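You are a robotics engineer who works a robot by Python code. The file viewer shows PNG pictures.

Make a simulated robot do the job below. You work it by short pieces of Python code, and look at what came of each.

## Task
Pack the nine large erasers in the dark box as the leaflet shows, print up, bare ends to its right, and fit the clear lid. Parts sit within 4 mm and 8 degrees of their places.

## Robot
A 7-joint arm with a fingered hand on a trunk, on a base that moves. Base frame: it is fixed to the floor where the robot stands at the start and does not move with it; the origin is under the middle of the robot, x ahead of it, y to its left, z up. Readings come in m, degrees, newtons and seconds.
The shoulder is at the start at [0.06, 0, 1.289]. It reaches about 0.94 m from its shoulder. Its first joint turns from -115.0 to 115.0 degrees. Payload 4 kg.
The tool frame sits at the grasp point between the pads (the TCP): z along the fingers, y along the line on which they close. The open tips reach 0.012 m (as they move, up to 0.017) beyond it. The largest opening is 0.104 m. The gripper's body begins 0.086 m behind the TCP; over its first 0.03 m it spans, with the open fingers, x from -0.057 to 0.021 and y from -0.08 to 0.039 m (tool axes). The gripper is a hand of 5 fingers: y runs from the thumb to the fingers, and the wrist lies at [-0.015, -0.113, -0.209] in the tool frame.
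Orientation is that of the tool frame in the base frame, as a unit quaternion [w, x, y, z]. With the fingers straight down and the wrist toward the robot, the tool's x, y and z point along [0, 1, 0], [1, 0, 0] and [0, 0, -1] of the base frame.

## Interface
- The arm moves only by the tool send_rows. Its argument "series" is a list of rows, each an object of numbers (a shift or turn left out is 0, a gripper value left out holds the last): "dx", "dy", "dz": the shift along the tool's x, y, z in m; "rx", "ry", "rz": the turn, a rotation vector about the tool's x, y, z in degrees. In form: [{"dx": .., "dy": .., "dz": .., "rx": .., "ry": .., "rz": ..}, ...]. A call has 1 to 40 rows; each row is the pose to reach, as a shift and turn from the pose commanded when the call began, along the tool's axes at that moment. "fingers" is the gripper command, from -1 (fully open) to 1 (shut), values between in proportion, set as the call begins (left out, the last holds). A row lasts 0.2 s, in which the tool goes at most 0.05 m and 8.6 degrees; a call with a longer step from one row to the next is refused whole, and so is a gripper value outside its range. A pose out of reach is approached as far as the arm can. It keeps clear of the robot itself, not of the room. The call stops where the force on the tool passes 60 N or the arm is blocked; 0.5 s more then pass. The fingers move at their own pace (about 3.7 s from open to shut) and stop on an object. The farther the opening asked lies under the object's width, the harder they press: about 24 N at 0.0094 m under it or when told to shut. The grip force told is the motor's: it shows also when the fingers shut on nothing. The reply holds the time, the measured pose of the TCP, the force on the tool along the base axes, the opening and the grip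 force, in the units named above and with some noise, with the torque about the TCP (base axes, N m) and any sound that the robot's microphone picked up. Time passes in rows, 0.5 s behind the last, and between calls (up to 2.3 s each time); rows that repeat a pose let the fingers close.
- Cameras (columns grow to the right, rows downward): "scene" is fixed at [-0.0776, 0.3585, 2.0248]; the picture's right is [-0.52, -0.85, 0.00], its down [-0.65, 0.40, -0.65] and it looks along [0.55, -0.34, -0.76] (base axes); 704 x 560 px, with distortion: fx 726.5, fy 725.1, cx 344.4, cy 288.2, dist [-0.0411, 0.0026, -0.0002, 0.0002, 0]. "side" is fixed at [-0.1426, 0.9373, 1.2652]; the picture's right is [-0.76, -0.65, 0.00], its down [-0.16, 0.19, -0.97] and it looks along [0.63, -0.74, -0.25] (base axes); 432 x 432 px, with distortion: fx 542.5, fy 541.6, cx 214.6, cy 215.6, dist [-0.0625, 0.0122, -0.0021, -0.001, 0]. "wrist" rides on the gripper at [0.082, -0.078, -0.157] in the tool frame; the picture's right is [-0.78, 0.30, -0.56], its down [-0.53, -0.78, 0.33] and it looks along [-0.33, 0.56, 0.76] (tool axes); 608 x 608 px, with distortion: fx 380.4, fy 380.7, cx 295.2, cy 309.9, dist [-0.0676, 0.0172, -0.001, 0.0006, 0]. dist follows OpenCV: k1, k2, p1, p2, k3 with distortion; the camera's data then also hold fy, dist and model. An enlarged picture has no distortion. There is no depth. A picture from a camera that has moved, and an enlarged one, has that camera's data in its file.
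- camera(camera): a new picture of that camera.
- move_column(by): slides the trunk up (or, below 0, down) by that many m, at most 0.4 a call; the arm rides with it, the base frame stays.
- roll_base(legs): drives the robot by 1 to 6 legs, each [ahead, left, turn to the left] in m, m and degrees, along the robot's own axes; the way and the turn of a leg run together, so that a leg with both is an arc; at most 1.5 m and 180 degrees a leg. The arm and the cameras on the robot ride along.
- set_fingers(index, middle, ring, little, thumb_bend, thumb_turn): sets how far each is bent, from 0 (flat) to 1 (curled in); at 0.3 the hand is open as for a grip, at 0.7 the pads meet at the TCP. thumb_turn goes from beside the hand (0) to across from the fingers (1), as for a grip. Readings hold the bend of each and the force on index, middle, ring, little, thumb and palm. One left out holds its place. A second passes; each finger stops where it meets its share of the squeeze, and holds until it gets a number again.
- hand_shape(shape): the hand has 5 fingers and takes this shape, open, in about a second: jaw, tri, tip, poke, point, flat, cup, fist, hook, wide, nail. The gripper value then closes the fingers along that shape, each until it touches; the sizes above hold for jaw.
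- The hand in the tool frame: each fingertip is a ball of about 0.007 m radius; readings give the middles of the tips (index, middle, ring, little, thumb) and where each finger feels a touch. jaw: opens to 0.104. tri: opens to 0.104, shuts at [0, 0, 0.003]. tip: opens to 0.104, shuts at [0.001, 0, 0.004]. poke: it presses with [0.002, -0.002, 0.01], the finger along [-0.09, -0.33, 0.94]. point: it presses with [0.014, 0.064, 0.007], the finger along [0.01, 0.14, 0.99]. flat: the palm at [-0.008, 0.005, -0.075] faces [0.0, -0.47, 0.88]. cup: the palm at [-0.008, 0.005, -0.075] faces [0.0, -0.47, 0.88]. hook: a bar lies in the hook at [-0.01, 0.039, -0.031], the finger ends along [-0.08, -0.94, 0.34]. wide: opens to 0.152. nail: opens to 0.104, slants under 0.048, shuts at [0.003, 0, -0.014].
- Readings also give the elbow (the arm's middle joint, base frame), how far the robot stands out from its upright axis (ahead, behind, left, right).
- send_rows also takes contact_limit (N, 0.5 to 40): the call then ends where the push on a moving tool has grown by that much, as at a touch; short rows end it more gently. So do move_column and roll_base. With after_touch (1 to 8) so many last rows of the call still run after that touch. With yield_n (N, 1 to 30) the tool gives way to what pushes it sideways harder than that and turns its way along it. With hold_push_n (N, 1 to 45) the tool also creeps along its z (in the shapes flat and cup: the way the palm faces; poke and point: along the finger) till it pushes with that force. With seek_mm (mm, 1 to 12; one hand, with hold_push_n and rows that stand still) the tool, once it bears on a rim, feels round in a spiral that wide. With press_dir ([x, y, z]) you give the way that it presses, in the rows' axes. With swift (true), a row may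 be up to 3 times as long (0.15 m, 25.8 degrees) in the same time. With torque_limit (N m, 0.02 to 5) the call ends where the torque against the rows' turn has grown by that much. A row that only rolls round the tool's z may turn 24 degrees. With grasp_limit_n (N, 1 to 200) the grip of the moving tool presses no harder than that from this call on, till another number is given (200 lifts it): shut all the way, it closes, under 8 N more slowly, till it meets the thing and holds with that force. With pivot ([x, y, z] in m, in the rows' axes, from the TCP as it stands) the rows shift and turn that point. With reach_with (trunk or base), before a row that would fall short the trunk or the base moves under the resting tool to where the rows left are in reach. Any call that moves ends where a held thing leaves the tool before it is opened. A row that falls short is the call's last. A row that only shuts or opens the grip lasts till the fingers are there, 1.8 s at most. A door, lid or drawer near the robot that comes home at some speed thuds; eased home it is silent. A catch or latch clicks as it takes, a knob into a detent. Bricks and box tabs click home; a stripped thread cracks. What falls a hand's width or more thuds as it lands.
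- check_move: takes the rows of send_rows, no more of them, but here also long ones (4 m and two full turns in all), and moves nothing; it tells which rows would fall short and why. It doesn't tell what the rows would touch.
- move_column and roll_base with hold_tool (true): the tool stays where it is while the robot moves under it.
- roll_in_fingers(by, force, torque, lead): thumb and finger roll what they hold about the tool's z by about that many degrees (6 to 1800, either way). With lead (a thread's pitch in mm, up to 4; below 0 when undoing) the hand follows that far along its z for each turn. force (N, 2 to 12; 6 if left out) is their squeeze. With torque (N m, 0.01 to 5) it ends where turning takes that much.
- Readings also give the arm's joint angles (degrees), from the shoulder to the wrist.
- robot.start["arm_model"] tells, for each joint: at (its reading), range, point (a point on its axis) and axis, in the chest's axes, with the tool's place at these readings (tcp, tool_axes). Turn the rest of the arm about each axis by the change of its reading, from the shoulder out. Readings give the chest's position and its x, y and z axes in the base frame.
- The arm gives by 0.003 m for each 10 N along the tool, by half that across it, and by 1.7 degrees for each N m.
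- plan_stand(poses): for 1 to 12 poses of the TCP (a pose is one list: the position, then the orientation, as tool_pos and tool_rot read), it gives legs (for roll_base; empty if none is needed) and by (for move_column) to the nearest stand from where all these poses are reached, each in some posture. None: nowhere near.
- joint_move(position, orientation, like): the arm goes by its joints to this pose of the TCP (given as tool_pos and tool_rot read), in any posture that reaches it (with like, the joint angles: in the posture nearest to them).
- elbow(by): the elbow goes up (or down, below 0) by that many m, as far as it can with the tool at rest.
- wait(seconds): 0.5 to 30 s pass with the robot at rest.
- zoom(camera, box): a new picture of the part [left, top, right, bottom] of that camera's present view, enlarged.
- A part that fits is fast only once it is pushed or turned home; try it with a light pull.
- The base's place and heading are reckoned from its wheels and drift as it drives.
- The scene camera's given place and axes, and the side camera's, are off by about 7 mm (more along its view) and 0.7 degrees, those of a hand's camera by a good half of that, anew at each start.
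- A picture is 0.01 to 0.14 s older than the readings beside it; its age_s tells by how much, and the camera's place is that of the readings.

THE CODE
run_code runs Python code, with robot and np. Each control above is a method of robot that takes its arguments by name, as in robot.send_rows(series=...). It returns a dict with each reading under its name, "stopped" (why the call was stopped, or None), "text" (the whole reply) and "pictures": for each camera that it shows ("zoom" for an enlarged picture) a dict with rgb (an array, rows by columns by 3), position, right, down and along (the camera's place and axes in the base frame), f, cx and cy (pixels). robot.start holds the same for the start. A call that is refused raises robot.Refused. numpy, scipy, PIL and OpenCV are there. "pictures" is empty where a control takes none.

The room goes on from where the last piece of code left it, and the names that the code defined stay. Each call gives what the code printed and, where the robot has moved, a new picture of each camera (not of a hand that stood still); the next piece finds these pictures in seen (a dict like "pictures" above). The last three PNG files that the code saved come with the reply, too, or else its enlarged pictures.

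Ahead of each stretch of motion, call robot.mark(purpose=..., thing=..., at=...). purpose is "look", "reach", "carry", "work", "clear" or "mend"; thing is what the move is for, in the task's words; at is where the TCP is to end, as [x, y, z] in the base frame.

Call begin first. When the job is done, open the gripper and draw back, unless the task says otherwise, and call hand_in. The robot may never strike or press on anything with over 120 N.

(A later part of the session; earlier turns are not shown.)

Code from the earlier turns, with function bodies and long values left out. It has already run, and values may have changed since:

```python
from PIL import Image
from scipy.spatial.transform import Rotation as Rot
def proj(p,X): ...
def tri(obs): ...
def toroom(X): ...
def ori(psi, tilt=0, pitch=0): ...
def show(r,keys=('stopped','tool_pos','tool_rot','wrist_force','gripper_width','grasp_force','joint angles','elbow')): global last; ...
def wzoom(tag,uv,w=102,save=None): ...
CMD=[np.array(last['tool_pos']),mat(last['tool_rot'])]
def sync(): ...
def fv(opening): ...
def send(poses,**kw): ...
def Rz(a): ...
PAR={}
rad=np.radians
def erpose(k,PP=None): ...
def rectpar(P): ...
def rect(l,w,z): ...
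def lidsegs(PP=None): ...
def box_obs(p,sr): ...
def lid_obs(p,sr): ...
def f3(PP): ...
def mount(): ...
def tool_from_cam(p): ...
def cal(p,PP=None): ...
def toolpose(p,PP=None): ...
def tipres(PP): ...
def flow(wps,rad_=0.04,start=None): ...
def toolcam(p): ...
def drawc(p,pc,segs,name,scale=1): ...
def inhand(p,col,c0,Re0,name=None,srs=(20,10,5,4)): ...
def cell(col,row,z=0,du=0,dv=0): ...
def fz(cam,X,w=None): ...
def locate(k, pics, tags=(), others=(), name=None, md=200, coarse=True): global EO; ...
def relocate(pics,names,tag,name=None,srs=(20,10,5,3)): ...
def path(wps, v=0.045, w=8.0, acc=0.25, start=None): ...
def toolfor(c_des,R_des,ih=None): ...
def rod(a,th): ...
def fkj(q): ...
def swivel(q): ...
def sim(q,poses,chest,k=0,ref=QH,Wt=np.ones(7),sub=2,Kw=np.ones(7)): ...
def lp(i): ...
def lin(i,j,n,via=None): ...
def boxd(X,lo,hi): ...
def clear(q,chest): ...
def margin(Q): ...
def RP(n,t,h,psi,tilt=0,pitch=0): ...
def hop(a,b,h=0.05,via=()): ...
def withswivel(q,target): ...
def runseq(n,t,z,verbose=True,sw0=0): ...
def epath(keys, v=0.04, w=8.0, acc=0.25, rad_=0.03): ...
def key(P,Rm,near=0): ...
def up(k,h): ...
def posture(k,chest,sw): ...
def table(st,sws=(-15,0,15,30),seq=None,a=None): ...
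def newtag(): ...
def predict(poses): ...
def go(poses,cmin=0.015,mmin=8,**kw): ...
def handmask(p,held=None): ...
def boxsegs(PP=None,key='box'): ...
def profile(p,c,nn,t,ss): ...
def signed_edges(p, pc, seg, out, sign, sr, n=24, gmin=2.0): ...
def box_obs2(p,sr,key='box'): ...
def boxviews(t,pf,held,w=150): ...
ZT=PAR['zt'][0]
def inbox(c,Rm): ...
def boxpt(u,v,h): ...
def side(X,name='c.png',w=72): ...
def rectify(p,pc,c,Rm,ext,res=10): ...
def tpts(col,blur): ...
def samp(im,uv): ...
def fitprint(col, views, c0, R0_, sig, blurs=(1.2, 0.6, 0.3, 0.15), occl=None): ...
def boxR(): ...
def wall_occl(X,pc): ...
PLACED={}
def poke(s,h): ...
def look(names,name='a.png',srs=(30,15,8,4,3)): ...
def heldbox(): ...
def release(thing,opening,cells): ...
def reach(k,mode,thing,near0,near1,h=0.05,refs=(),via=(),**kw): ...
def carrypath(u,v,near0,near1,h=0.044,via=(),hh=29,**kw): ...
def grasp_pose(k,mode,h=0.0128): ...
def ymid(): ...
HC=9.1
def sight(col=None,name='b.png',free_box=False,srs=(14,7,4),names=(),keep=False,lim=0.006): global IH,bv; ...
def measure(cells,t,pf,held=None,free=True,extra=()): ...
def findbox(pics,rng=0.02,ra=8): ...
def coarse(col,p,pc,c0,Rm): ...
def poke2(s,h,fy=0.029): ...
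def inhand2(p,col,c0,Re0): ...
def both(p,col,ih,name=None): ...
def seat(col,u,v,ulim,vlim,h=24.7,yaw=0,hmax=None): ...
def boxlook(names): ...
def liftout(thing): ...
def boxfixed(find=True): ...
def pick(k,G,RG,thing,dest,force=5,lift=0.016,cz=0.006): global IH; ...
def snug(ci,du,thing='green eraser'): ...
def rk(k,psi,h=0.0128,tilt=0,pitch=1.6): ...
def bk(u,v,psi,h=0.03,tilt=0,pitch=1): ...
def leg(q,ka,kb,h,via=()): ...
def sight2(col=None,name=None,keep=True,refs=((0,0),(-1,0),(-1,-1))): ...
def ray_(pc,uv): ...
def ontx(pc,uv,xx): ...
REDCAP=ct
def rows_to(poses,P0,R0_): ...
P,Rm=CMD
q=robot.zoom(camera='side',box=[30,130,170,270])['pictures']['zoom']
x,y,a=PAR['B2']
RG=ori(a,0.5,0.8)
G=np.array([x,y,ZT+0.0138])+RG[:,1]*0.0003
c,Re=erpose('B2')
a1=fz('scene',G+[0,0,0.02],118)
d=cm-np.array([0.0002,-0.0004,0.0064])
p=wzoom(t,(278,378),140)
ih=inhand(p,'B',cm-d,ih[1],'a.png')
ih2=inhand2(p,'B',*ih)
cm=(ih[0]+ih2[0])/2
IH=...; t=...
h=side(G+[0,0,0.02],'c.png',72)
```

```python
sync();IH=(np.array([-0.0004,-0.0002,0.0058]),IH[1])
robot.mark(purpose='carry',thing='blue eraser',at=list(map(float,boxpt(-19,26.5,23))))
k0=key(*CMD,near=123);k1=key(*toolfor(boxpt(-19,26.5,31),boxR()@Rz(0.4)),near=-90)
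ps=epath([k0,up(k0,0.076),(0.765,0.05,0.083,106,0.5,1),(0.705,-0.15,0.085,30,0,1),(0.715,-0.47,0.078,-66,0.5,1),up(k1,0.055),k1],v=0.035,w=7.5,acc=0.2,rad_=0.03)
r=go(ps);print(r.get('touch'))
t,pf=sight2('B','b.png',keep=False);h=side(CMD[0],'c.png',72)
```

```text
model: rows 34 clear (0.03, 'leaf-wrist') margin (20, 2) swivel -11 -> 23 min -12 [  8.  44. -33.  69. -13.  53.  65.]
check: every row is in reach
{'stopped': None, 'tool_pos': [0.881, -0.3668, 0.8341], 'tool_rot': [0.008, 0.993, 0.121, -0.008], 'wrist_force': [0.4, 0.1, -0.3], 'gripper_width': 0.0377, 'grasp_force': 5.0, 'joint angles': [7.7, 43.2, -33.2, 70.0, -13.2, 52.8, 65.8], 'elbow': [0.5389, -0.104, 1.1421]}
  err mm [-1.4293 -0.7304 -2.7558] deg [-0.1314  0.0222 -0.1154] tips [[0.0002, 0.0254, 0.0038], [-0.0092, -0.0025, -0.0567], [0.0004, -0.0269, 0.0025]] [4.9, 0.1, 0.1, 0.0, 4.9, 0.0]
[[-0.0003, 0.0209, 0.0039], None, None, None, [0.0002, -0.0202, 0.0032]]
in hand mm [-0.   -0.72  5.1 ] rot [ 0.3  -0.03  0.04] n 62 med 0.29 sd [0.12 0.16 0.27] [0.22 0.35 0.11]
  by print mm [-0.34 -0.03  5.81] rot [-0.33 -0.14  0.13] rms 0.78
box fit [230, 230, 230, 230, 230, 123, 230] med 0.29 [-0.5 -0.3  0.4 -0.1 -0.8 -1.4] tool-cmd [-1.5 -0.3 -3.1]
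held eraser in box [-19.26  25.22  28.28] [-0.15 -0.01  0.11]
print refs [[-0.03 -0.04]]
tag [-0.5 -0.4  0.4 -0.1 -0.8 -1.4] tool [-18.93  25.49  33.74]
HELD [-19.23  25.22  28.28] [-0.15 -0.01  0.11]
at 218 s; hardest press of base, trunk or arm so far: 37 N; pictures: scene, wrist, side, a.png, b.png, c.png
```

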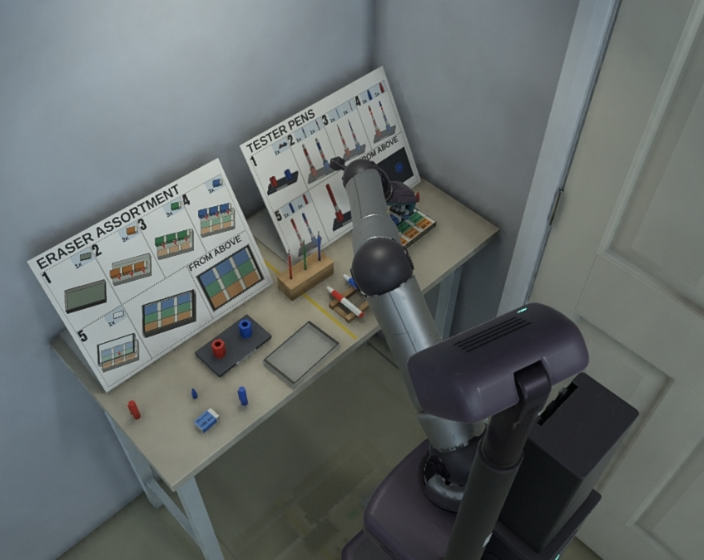

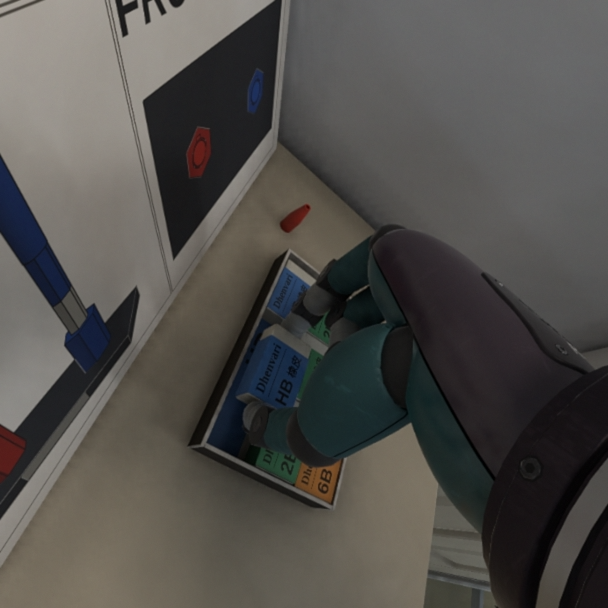

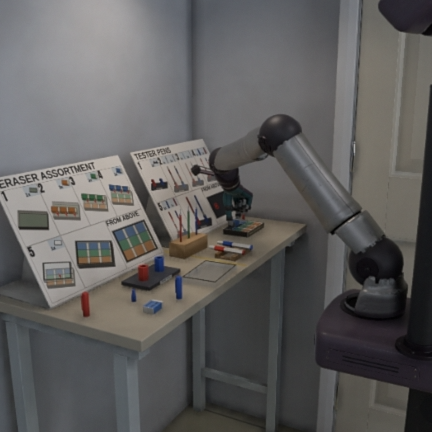

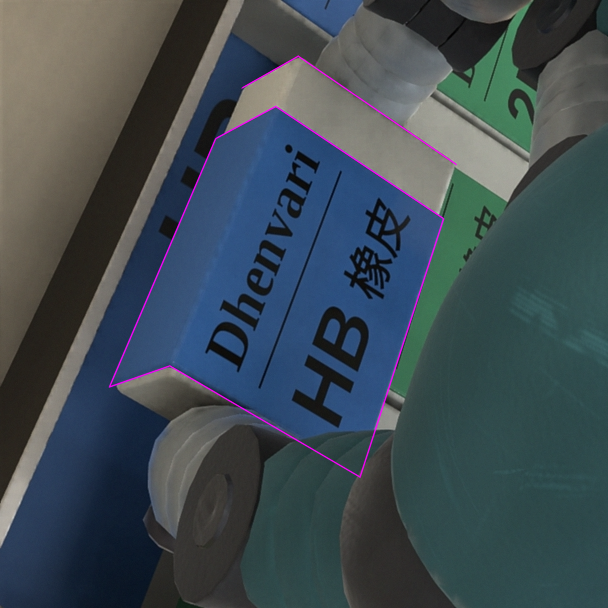

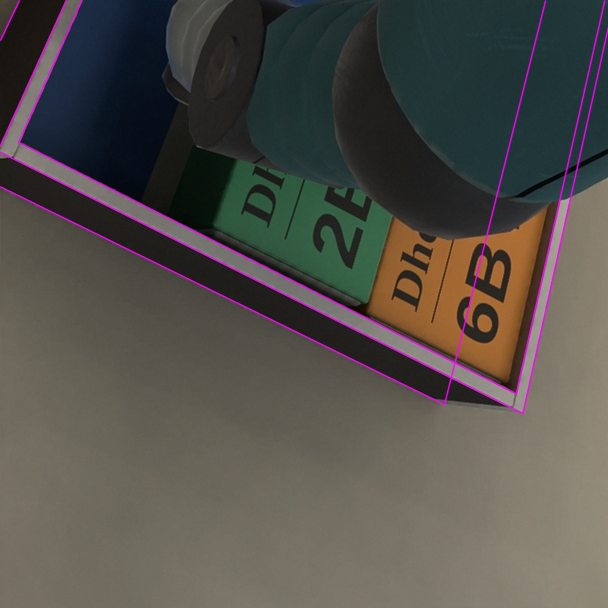

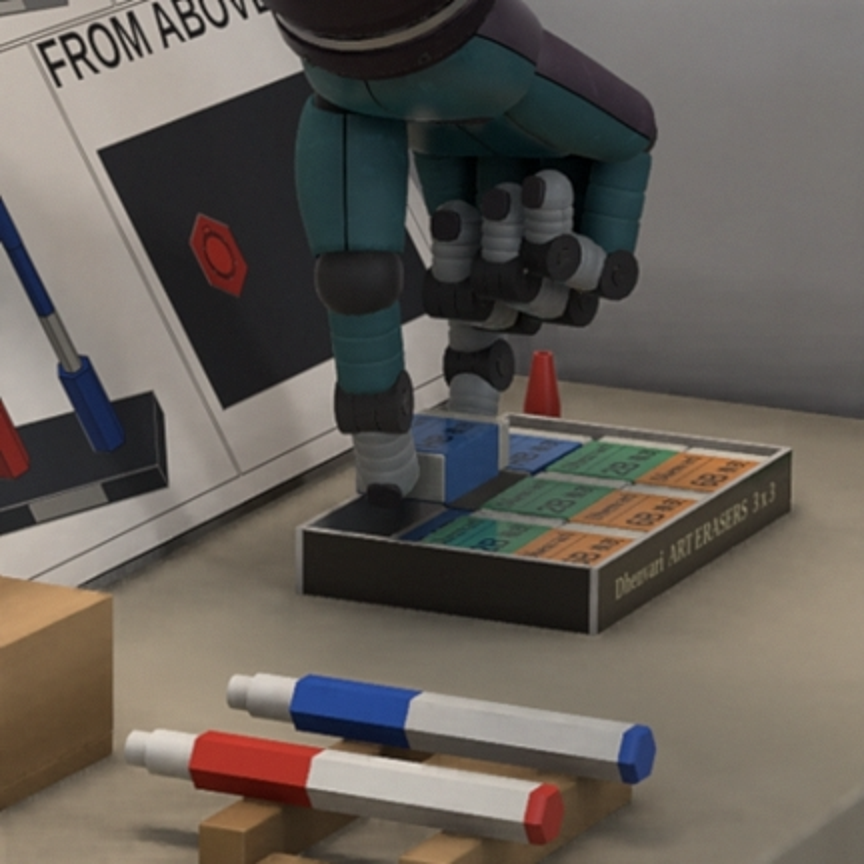

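```python
Rb=boxR()@Rz(0.3)
r=send(path([toolfor(boxpt(-19,26.7,26.5),Rb),toolfor(boxpt(-19,26.7,24.2),Rb)],v=0.003,acc=0.5))
t,pf=sight('B',name=None,keep=True);x,_=heldbox()
if 25.9<x[1]<27.5:
    r=send(path([toolfor(boxpt(-19,x[1]+(26.7-x[1])*0.6,17.5),Rb)],v=0.004,acc=0.5));print(r.get('touch'))
    t,pf=sight('B',name='b.png',keep=True)
h=side(CMD[0],'c.png',72)
a=wzoom(t,(270,380),200);Image.fromarray(np.clip(a['rgb']*1.6,0,255).astype(np.uint8)).save('a.png')
```

```text
{'stopped': None, 'tool_pos': [0.8821, -0.3653, 0.8306], 'tool_rot': [0.008, 0.993, 0.121, -0.008], 'wrist_force': [-0.6, 0.4, -0.7], 'gripper_width': 0.0377, 'grasp_force': 5.6, 'joint angles': [7.6, 43.6, -33.2, 69.9, -13.1, 52.7, 66.1], 'elbow': [0.5423, -0.0998, 1.1418]}
  err mm [-0.3268  0.9419  0.8798] deg [-0.0268  0.1458 -0.125 ] tips [[0.0002, 0.0254, 0.0038], [-0.0092, -0.0025, -0.0567], [0.0004, -0.0269, 0.0025]] [4.8, 0.0, 0.1, 0.0, 4.8, 0.0]
  by print mm [-0.35 -0.02  5.83] rot [-0.17 -0.07  0.06] rms 0.78
box fit [207, 207, 207, 207, 207, 101, 207] med 0.27 [-0.   0.   0.7 -0.1 -0.7 -0.7] tool-cmd [0.1 1.7 1.1]
held eraser in box [-20.62  27.23  25.32] [-0.1  -0.01  0.14]
{'stopped': None, 'tool_pos': [0.8819, -0.3663, 0.8211], 'tool_rot': [0.004, 0.992, 0.125, -0.005], 'wrist_force': [0.4, -0.2, -0.6], 'gripper_width': 0.0377, 'grasp_force': 5.1, 'joint angles': [8.2, 44.0, -32.7, 70.5, -12.7, 51.1, 65.7], 'elbow': [0.5445, -0.1052, 1.1407]}
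  err mm [-0.7314 -0.1071 -1.9202] deg [ 0.4723 -0.135   0.3435] tips [[0.0002, 0.0254, 0.0038], [-0.0092, -0.0025, -0.0567], [0.0004, -0.0269, 0.0025]] [5.0, 0.0, 0.0, 0.1, 4.9, 0.0]
[[0.0009, 0.0211, 0.0046], None, None, None, [0.0005, -0.0208, 0.0032]]
  by print mm [-0.35 -0.04  5.8 ] rot [-0.17 -0.09  0.12] rms 0.76
box fit [185, 185, 185, 185, 73, 94, 185] med 0.25 [ 0.9 -1.4  0.7  0.1  0.6  0.1] tool-cmd [ 0.4 -0.9 -1.2]
held eraser in box [-18.12  27.08  16.32] [0.15 0.38 0.64]
at 220 s; hardest press of base, trunk or arm so far: 37 N; pictures: scene, wrist, side, b.png, c.png, a.png
```

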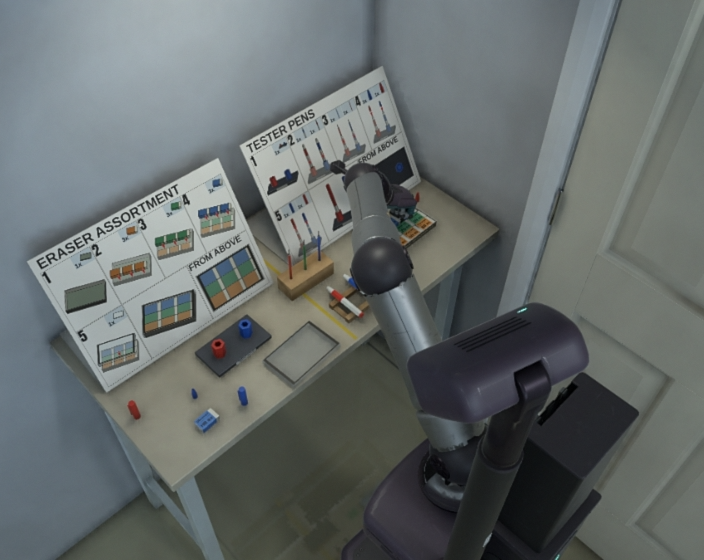

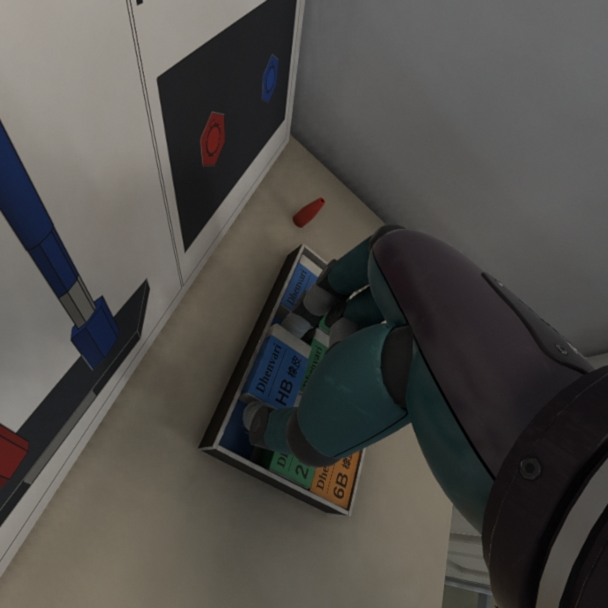

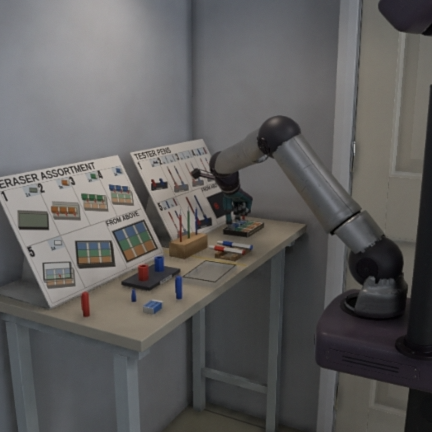

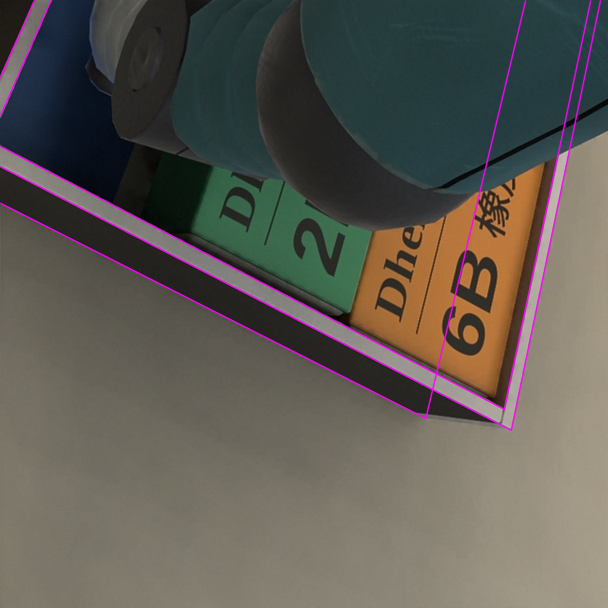

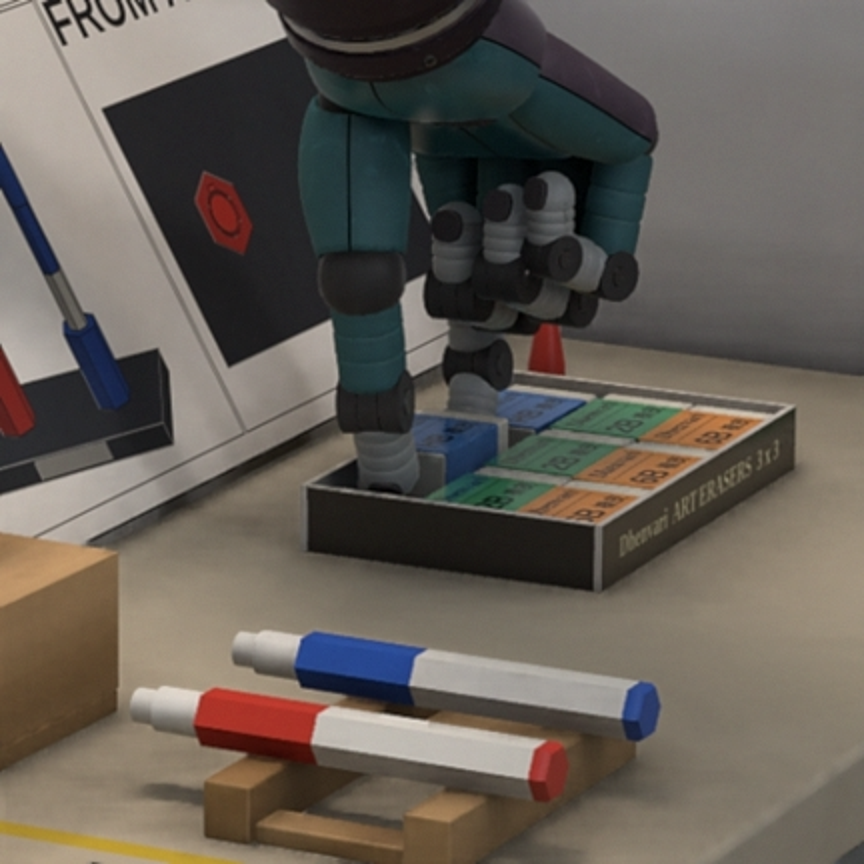

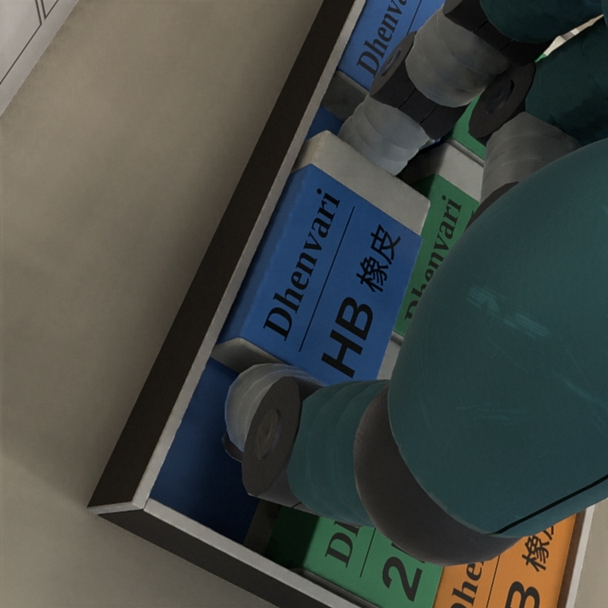

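```python
r=send([tuple(CMD)],fingers=fv(0.046))
t,pf=sight(None,name=None)
def meas1(col,u,v,t,pf,free=True,held=None):
    c0=boxpt(u,v,HC);p=wzoom(t,proj(cal(pf),c0+[0,0,.007])[0],150);p['mask']=handmask(p,held);sc_,du,dv,a=coarse(col,p,cal(p),c0,boxR())
    if sc_<0.3: du=dv=a=0
    o=fitprint(col,[(p,cal(p))],boxpt(u+du,v+dv,HC),boxR()@Rz(a),[.003,.003,.003 if free else 1e-7,rad(5 if free else 1e-4),rad(5 if free else 1e-4),rad(5)],blurs=(0.6,0.3,0.15),occl=wall_occl)
    if o is None: print('hidden');return None
    x,rv=inbox(*o[:2]);print(col,x.round(2),rv.round(2),'rms',round(o[2],2),'match',round(sc_,2));return x
xb=meas1('B',-18,27,t,pf);meas1('B',41,26.5,t,pf,free=False)
T=np.array(last['fingertips']);print([inbox(CMD[0]+CMD[1]@T[i],CMD[1])[0].round(1) for i in(0,4)],key(*CMD))
a=wzoom(t,(270,380),200);Image.fromarray(np.clip(a['rgb']*1.6,0,255).astype(np.uint8)).save('a.png')
```

```text
{'stopped': None, 'tool_pos': [0.8819, -0.3663, 0.8213], 'tool_rot': [0.004, 0.992, 0.125, -0.005], 'wrist_force': [-0.6, 0.3, 0.2], 'gripper_width': 0.0448, 'grasp_force': 0.1, 'joint angles': [8.2, 44.0, -32.7, 70.5, -12.7, 51.1, 65.7], 'elbow': [0.5445, -0.1052, 1.1407]}
  err mm [-1.0943  0.7442 -0.5432] deg [ 0.0644 -0.0815  0.0044] tips [[-0.0009, 0.0288, 0.0045], [-0.0087, -0.0034, -0.0482], [0.0009, -0.0311, 0.0031]] [0.1, 0.0, 0.0, 0.0, 0.0, 0.0]
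box fit [219, 219, 219, 219, 102, 144, 219] med 0.33 [ 0.9 -1.3  0.7 -0.5  0.6 -0. ] tool-cmd [-0.   0.   0.3]
B [-17.82  26.99   8.66] [-0.29  0.22  0.79] rms 0.58 match 0.82
B [40.35 26.69  9.1 ] [-0.    0.   -0.41] rms 0.61 match 0.54
[array([11. , 26.8, 17.8]), array([-48.9,  27.7,  18.7])] [  0.7787  -0.5549   0.022  -88.5484   0.7239   0.4652]
at 222 s; hardest press of base, trunk or arm so far: 37 N; pictures: scene, wrist, side, a.png
```

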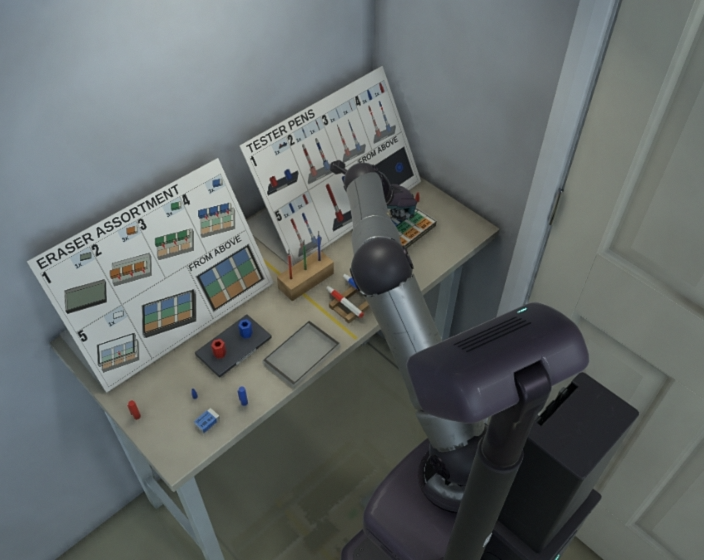

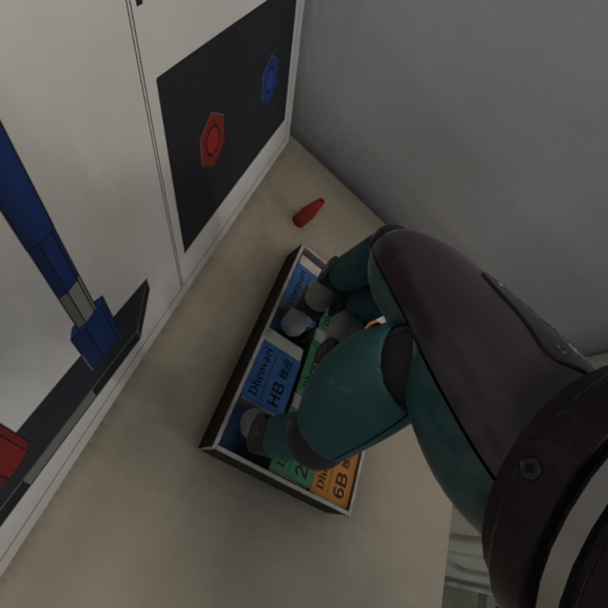

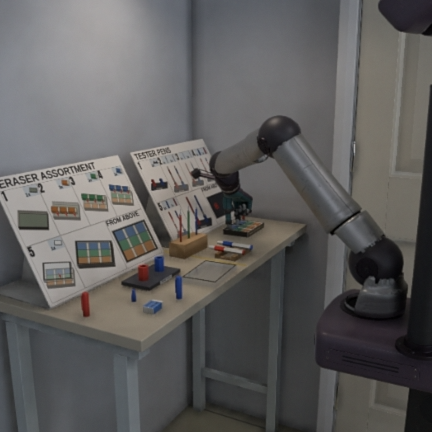

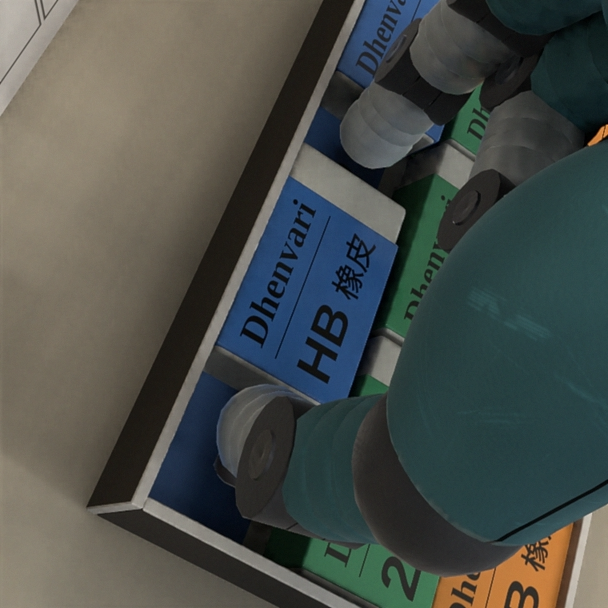

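```python
TH=T[4].copy();kk=key(*CMD)
def thumbat(u,v,h,pitch):
    Rm=ori(PAR['box'][2]+0.5,0.3,pitch);return boxpt(u,v,h)-Rm@TH,Rm
ps=path([thumbat(-48.6,27.2,17.5,8),thumbat(-47.8,26.9,13.2,14.5)],v=0.005,w=4,acc=0.5);ps+=path([thumbat(-26.9,26.8,13.2,14.5)],v=0.005,acc=0.4,start=ps[-1])
print([inbox(P+Rm@T[0],Rm)[0].round(1) for P,Rm in ps])
robot.mark(purpose='work',thing='blue erasers',at=list(map(float,ps[-1][0])))
r=go(ps)
t,pf=sight(None,name=None)
xb=meas1('B',1,26.8,t,pf);meas1('B',43,26.5,t,pf,free=False)
T=np.array(last['fingertips']);print([inbox(CMD[0]+CMD[1]@T[i],CMD[1])[0].round(1) for i in(0,4)],key(*CMD))
a=wzoom(t,(270,380),200);Image.fromarray(np.clip(a['rgb']*1.6,0,255).astype(np.uint8)).save('a.png')
```

```text
[array([11. , 26.6, 19.3]), array([11. , 26.2, 22.4]), array([10.9, 25.9, 24.9]), array([10.7, 25.7, 26.2]), array([10.6, 25.6, 26.9]), array([12.5, 25.6, 26.9]), array([16.3, 25.6, 26.9]), array([21. , 25.6, 26.9]), array([25.8, 25.5, 26.9]), array([29.6, 25.5, 26.9]), array([31.5, 25.5, 26.9])]
model: rows 11 clear (0.026, 'leaf-cam') margin (62, 2) swivel 23 -> 31 min 24 [ -1.  48. -43.  76. -23.  42.  79.]
check: every row is in reach
{'stopped': None, 'tool_pos': [0.8866, -0.3876, 0.8253], 'tool_rot': [0.127, 0.984, 0.121, 0.012], 'wrist_force': [-0.7, 0.3, 0.1], 'gripper_width': 0.045, 'grasp_force': 0.0, 'joint angles': [-1.2, 47.5, -43.5, 76.2, -22.4, 42.3, 78.4], 'elbow': [0.555, -0.0639, 1.1253]}
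  err mm [ 0.0123 -0.6118  1.246 ] deg [-0.1819  0.0762  0.0792] tips [[-0.0004, 0.0299, 0.004], [-0.0088, -0.0043, -0.0468], [0.0009, -0.0311, 0.0031]] [0.0, 0.1, 0.1, 0.1, 0.2, 0.1]
box fit [245, 244, 244, 104, 245, 245, 160] med 0.36 [-1.6  0.3 -0.3  0.6  0.8  0.2] tool-cmd [-0.5  0.6  1.1]
B [ 1.53 25.58  8.72] [-0.21  0.23  0.96] rms 0.77 match 0.74
B [43.33 26.66  9.1 ] [-0.    0.    1.05] rms 0.75 match 0.65
[array([31.7, 25.7, 28.7]), array([-27.5,  26.5,  14.3])] [  0.7775  -0.5745   0.0251 -88.9068   0.4154  14.5733]
at 224 s; hardest press of base, trunk or arm so far: 37 N; pictures: scene, wrist, side, a.png
```

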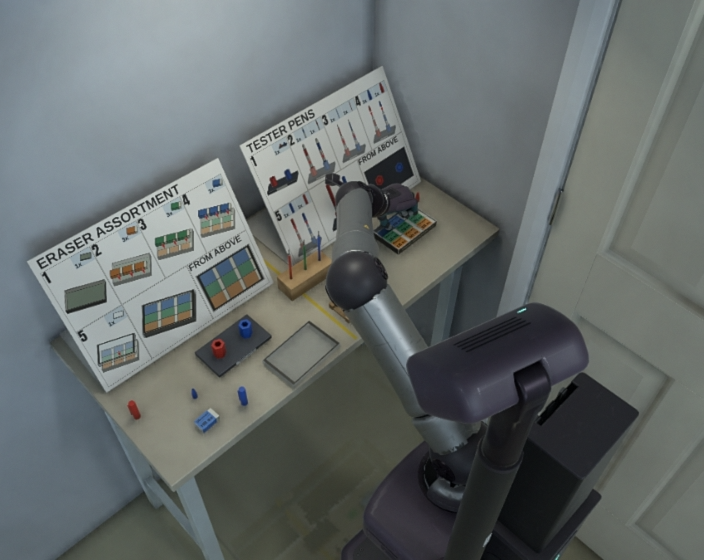

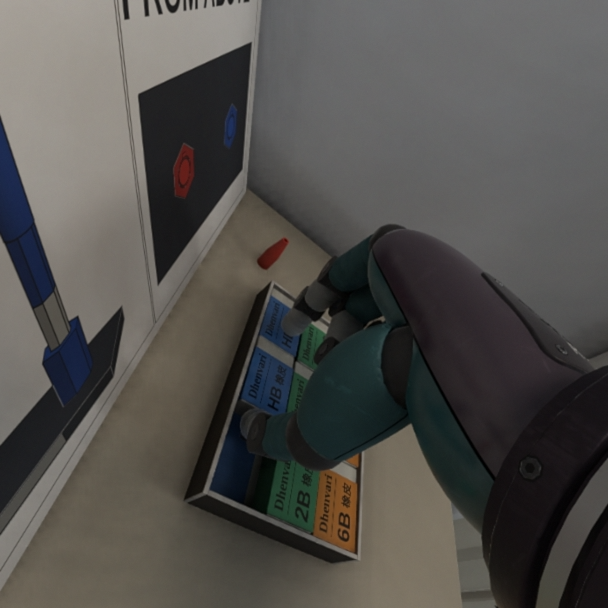

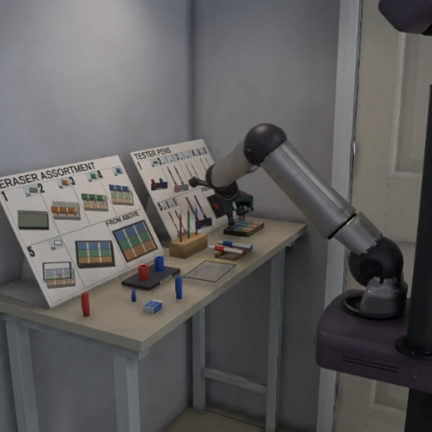

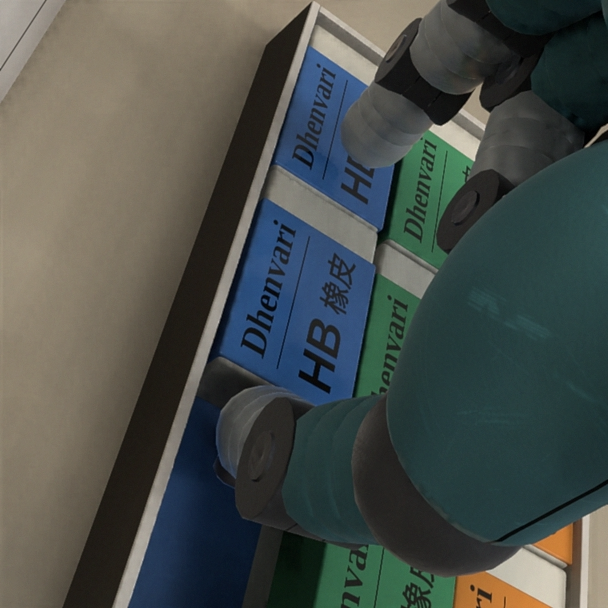

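```python
PLACED[0,1]=(1.53,25.6,0.96);PLACED[1,1]=(43.33,26.66,1.05)
chest=np.array(last['chest position']);q0=np.array(last['joint angles']);print(toroom(chest))
k0=key(*CMD,near=-90);ka=key(*thumbat(-31,26.6,17,14.5),near=-90);kb=key(*thumbat(-33,26.6,36,13),near=-90)
e=rk('B3',3.6,h=0.031,pitch=1)
for via in ([(0.715,-0.47,0.08,-80,0,5),(0.70,-0.15,0.085,-30,0,1)],[(0.715,-0.47,0.08,-84,0,5),(0.70,-0.15,0.085,-45,0,1)]):
    ps=epath([k0,ka,kb]+via+[up(e,0.08),e],v=0.045,w=8.4,acc=0.25,rad_=0.03);Q=sim(q0,ps,chest,sub=1);predict(ps);q=Q[-1]
    f=bk(-42,26.5,0.5);q=leg(q,e,f,0.08,via=[(0.70,-0.15,0.085,3,0,1),(0.71,-0.42,0.08,1,0,1)])
    l=rk('lid',3.7,h=0.014);q=leg(q,f,l,0.07,via=[(0.70,-0.42,0.075,1,0,1)])
    g=bk(0,0,0.5,h=0.02);q=leg(q,l,g,0.075,via=[(0.70,-0.42,0.075,1,0,1)])
```

```text
[ 0.209  -0.1913  0.89  ]
model: rows 20 clear (0.032, 'leaf-cam') margin (21, 2) swivel 31 -> 4 min 1 [-54.  13. -16. 111. -37.  30.  64.]
   clear (0.124, 'refill-cam') margin (17, 2) swivel 4 -> 24 [ 20.  41. -37.  77.  64.  55. -77.]
   clear (0.114, 'table-flange') margin (12, 2) swivel 24 -> 0 [-24.  -1. -23. 129.   5.  13.  -7.]
   clear (0.09, 'frame-wrist') margin (11, 2) swivel 0 -> 29 [ 23.  45. -41.  74.  70.  61. -83.]
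model: rows 20 clear (0.032, 'leaf-cam') margin (23, 2) swivel 31 -> 5 min 3 [-56.  13. -18. 111. -36.  30.  63.]
   clear (0.124, 'refill-cam') margin (17, 2) swivel 5 -> 25 [ 19.  42. -39.  77.  65.  56. -77.]
   clear (0.114, 'table-flange') margin (11, 2) swivel 25 -> 0 [-26.  -1. -25. 129.   5.  13.  -7.]
   clear (0.09, 'frame-wrist') margin (11, 2) swivel 0 -> 30 [ 22.  45. -43.  74.  71.  61. -83.]
at 224 s; hardest press of base, trunk or arm so far: 37 N; pictures: none, as the robot has not moved
```

```python
x,y,a=PAR['B3'];RG=ori(a+90,0,1.2);G=np.array([x,y,ZT+0.0135])+RG[:,1]*0.0005
robot.mark(purpose='clear',thing='blue erasers',at=list(map(float,RP(*kb)[0])))
r=send(epath([k0,ka,kb],v=0.012,acc=0.5,rad_=0.003))
robot.mark(purpose='reach',thing='blue eraser',at=list(map(float,G)))
e=key(G+[0,0,0.019],RG)
ps=epath([kb,up(kb,0.05),(0.715,-0.47,0.08,-80,0,5),(0.70,-0.15,0.085,-30,0,1),up(e,0.08),e],v=0.045,w=8.4,acc=0.25,rad_=0.03)
r=go(ps,fingers=fv(0.039))
t,pf,med=look(['B3'],name='b.png');boxfixed()
h=side(G+[0,0,0.03],'c.png',90)
```

```text
{'stopped': None, 'tool_pos': [0.8861, -0.3823, 0.8456], 'tool_rot': [0.112, 0.986, 0.12, 0.011], 'wrist_force': [0.3, 0.7, -0.1], 'gripper_width': 0.045, 'grasp_force': 0.1, 'joint angles': [-0.3, 45.1, -42.3, 74.4, -21.2, 45.4, 75.3], 'elbow': [0.545, -0.0691, 1.1354]}
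  err mm [ 1.0615 -0.9332 -0.4825] deg [ 0.0719  0.0231 -0.0537] tips [[-0.0004, 0.0299, 0.004], [-0.0088, -0.0043, -0.0468], [0.0009, -0.0311, 0.0031]] [0.0, 0.0, 0.1, 0.0, 0.1, 0.0]
model: rows 19 clear (0.046, 'leaf-cam') margin (21, 2) swivel 29 -> 4 min 1 [-54.  13. -16. 111. -37.  30.  64.]
check: every row is in reach
{'stopped': None, 'tool_pos': [0.635, 0.2166, 0.8314], 'tool_rot': [0.005, 0.598, 0.801, 0.01], 'wrist_force': [0.4, 0.1, 0.7], 'gripper_width': 0.0406, 'grasp_force': 0.0, 'joint angles': [-54.9, 12.9, -17.2, 110.7, -36.8, 29.8, 63.8], 'elbow': [0.3312, -0.0516, 1.2264]}
  err mm [-0.6344 -0.9987 -1.1719] deg [0.2346 0.0054 0.0054] tips [[-0.0002, 0.0268, 0.004], [-0.0088, -0.0043, -0.0468], [-0.0001, -0.0286, 0.0031]] [0.0, 0.0, 0.1, 0.0, 0.0, 0.0]
look [('B3', 44)] med 0.24 [-0.4 -0.5 -0.2 -0.9 -0.6  2.5] tool-cmd [-0.7 -1.  -0.7]
findbox [ 0.0003 -0.0007  0.25  ] 0.59
box [  0.8608  -0.3912 -76.6155] [ 0.0002 -0.0005 -0.0806] 293 0.35
at 230 s; hardest press of base, trunk or arm so far: 37 N; pictures: scene, wrist, side, b.png, c.png
```

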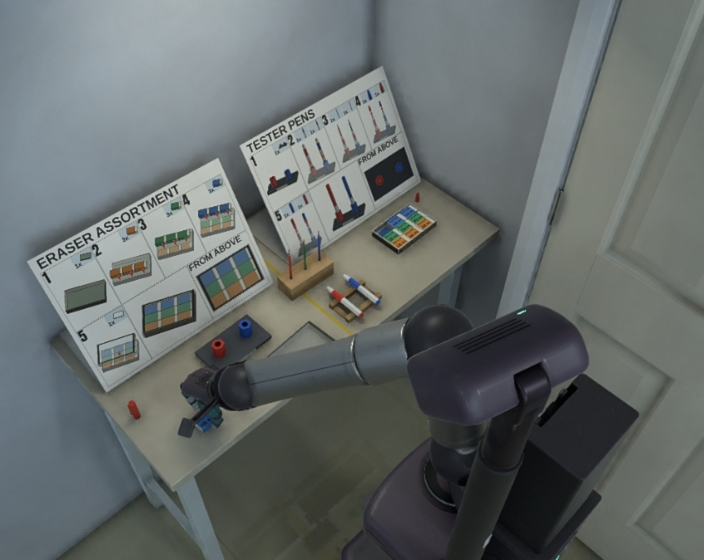

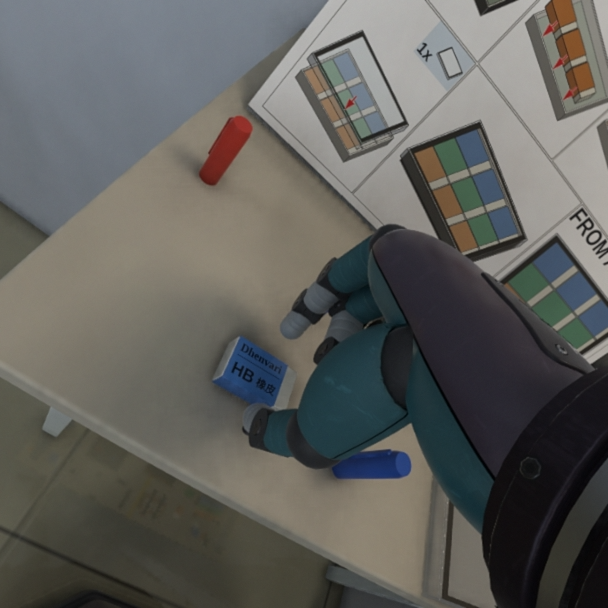

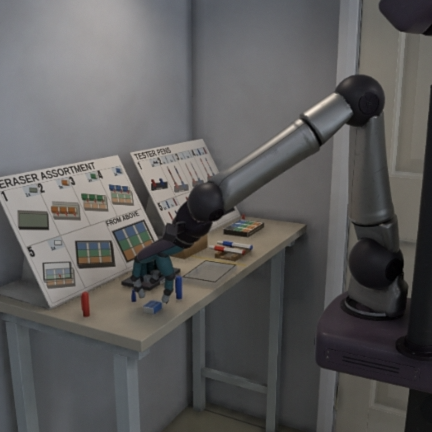

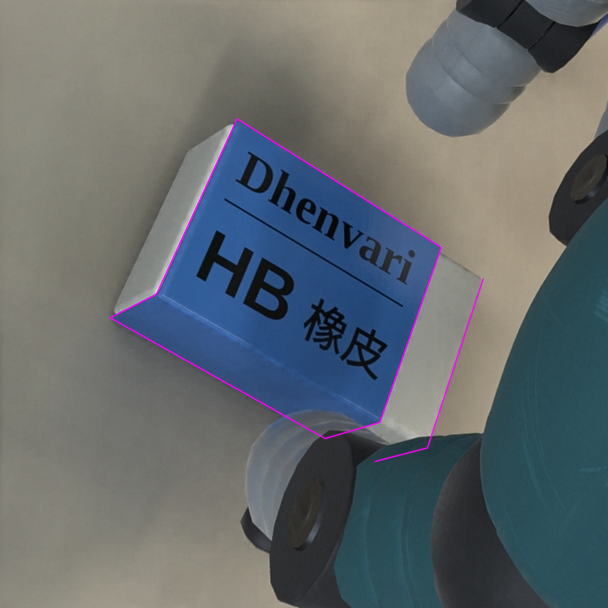

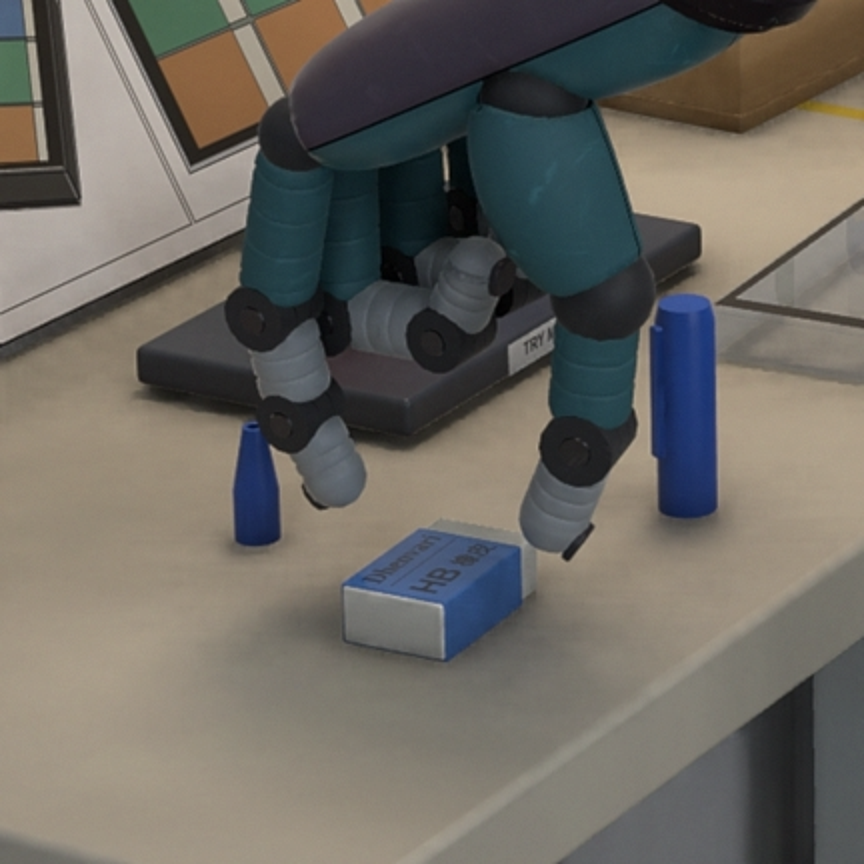

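```python
RG=ori(PAR['B3'][2]+90,0,1.8);G[2]=ZT+0.013
r=pick('B3',G,RG,'blue eraser',boxpt(-42.2,26.5,30),cz=0.0063)
print(IH[0]*1000,Rot.from_matrix(IH[1]).as_euler('ZYX',degrees=True))
h=side(G+[0,0,0.03],'c.png',90)
```

```text
{'stopped': None, 'tool_pos': [0.6364, 0.2181, 0.814], 'tool_rot': [0.01, 0.599, 0.801, 0.013], 'wrist_force': [-0.9, -0.4, -0.1], 'gripper_width': 0.0406, 'grasp_force': 0.2, 'joint angles': [-56.4, 15.0, -18.8, 112.2, -40.5, 26.6, 68.5], 'elbow': [0.3347, -0.0406, 1.2267]}
  err mm [0.7656 0.5013 0.3386] deg [-0.0022 -0.0827 -0.0892] tips [[-0.0002, 0.0268, 0.004], [-0.0088, -0.0043, -0.0468], [-0.0001, -0.0286, 0.0031]] [0.0, 0.1, 0.0, 0.0, 0.1, 0.1]
in hand mm [-0.18 -1.21  6.45] rot [0.47 0.16 0.05] n 55 med 0.17 sd [0.14 0.12 0.26] [0.46 0.26 0.13]
trim 0.15 -0.18
{'stopped': None, 'tool_pos': [0.6369, 0.2179, 0.8139], 'tool_rot': [0.01, 0.599, 0.801, 0.013], 'wrist_force': [-0.2, 0.1, -0.7], 'gripper_width': 0.0225, 'grasp_force': 5.2, 'joint angles': [-56.3, 15.1, -18.8, 112.1, -40.4, 26.6, 68.4], 'elbow': [0.3347, -0.0406, 1.2267]}
  err mm [1.2138 0.476  0.3873] deg [-0.0022 -0.0827 -0.0892] tips [[0.0005, 0.018, 0.0034], [-0.0088, -0.0047, -0.0542], [0.0001, -0.0186, 0.0032]] [4.9, 0.0, 0.1, 0.1, 4.9, 0.1]
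{'stopped': None, 'tool_pos': [0.6381, 0.2181, 0.8318], 'tool_rot': [0.01, 0.599, 0.801, 0.013], 'wrist_force': [0.7, 0.5, 0.1], 'gripper_width': 0.0229, 'grasp_force': 5.2, 'joint angles': [-55.4, 13.3, -17.6, 110.6, -38.1, 29.4, 65.1], 'elbow': [0.3351, -0.0498, 1.2296]}
  err mm [2.4138 0.676  2.2873] deg [-0.0022 -0.0827 -0.0892] tips [[0.0005, 0.018, 0.0034], [-0.0089, -0.0033, -0.0574], [-0.0001, -0.0187, 0.0036]] [4.8, 0.0, 0.0, 0.0, 4.7, 0.0]
touch [[-0.0006, 0.0136, 0.004], None, None, None, [0.0001, -0.0136, 0.0035]]
in hand mm [-0.15 -0.07  6.3 ] rot [ 0.69 -0.15  0.39] n 41 med 0.14 sd [0.17 0.18 0.32] [0.59 0.31 0.15]
  by print mm [-0.42  0.17  6.38] rot [-0.41  0.17 -0.26] rms 0.97
[-0.2833  0.0511  6.3408] [-179.689    -0.0878  177.2484]
at 235 s; hardest press of base, trunk or arm so far: 37 N; pictures: scene, wrist, side, a.png, c.png
```

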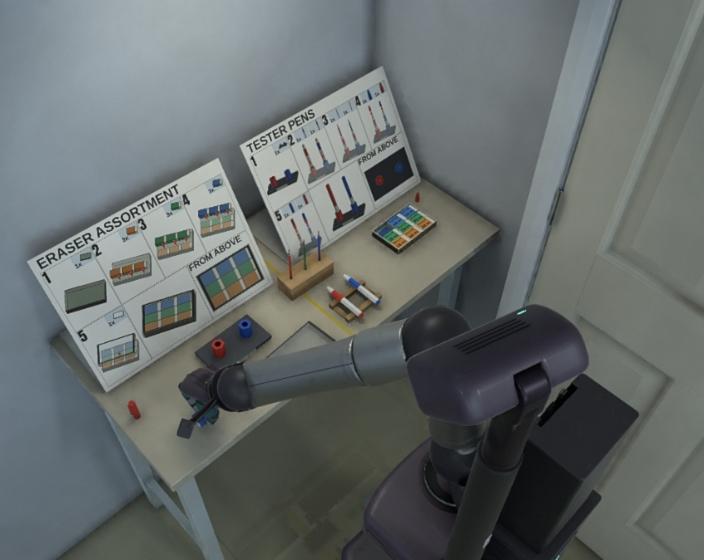

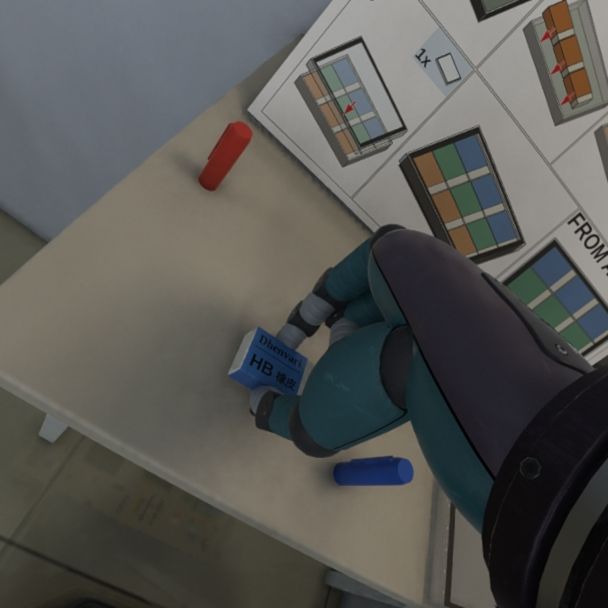

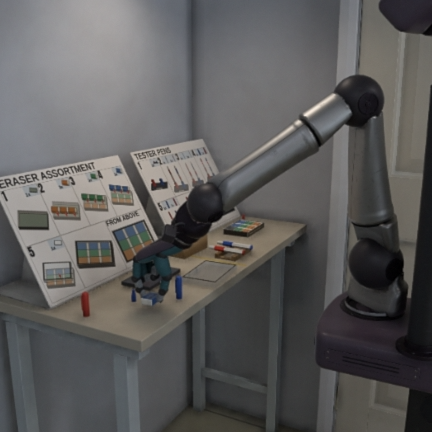

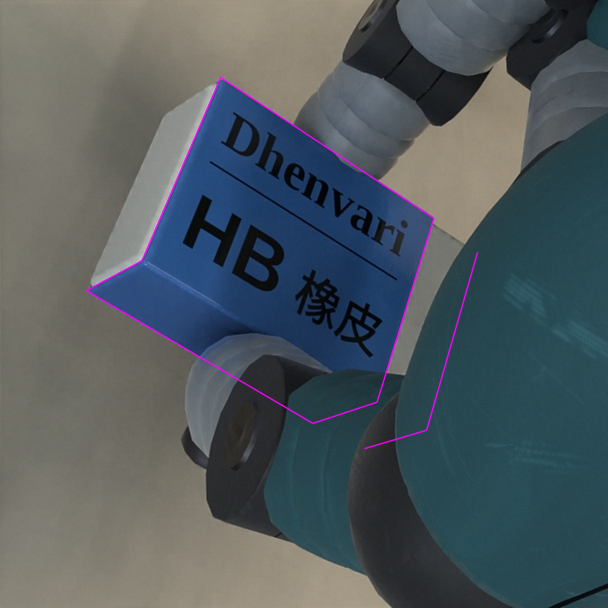

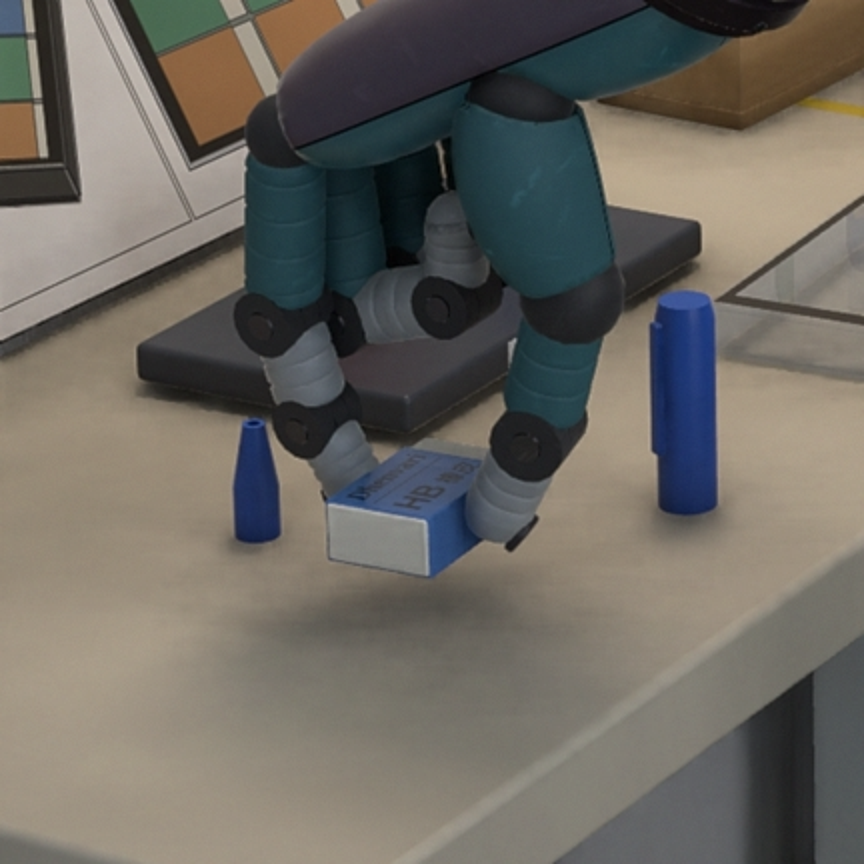

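```python
sync();k0=key(*CMD);k1=key(*toolfor(boxpt(-42.2,26.5,32),boxR()@Rz(0.3)))
ps=epath([k0,up(k0,0.08),(0.705,-0.12,0.085,3,0,2),(0.715,-0.42,0.078,1,0,2.3),up(k1,0.055),k1],v=0.03,w=7.5,acc=0.2,rad_=0.022)
r=go(ps);print(r.get('touch'))
t,pf=sight('B');h=side(CMD[0],'c.png',72)
```

```text
model: rows 27 clear (0.123, 'frame-wrist') margin (18, 2) swivel 4 -> 23 min 0 [ 21.  40. -36.  77.  65.  56. -78.]
check: every row is in reach
{'stopped': None, 'tool_pos': [0.8776, -0.3463, 0.8375], 'tool_rot': [0.015, 0.614, 0.789, 0.016], 'wrist_force': [-0.4, -0.1, 0.3], 'gripper_width': 0.0233, 'grasp_force': 4.9, 'joint angles': [21.3, 39.9, -35.1, 76.4, 64.2, 55.3, -78.2], 'elbow': [0.5249, -0.1597, 1.16]}
  err mm [ 1.2309 -2.4911 -0.8919] deg [-0.1845  0.2096  0.2232] tips [[0.0005, 0.018, 0.0034], [-0.0089, -0.0033, -0.0574], [-0.0001, -0.0187, 0.0036]] [4.7, 0.0, 0.1, 0.0, 4.7, 0.0]
[[-0.0002, 0.0131, 0.004], None, None, None, [0.0002, -0.0131, 0.0035]]
in hand mm [-0.02 -0.23  6.02] rot [0.25 0.07 0.08] n 40 med 0.09 sd [0.17 0.18 0.32] [0.56 0.3  0.15]
  by print mm [-0.42  0.18  6.32] rot [-0.47 -0.1  -0.26] rms 0.39
box fit [249, 186, 249, 249, 177, 187, 249] med 0.15 [ 1.   0.1  0.5  1.   0.9 -0.6] tool-cmd [ 1.8 -2.2 -1.2]
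held eraser in box [-39.72  27.64  31.01] [-0.3   0.    0.44]
at 242 s; hardest press of base, trunk or arm so far: 37 N; pictures: scene, wrist, side, a.png, b.png, c.png
```

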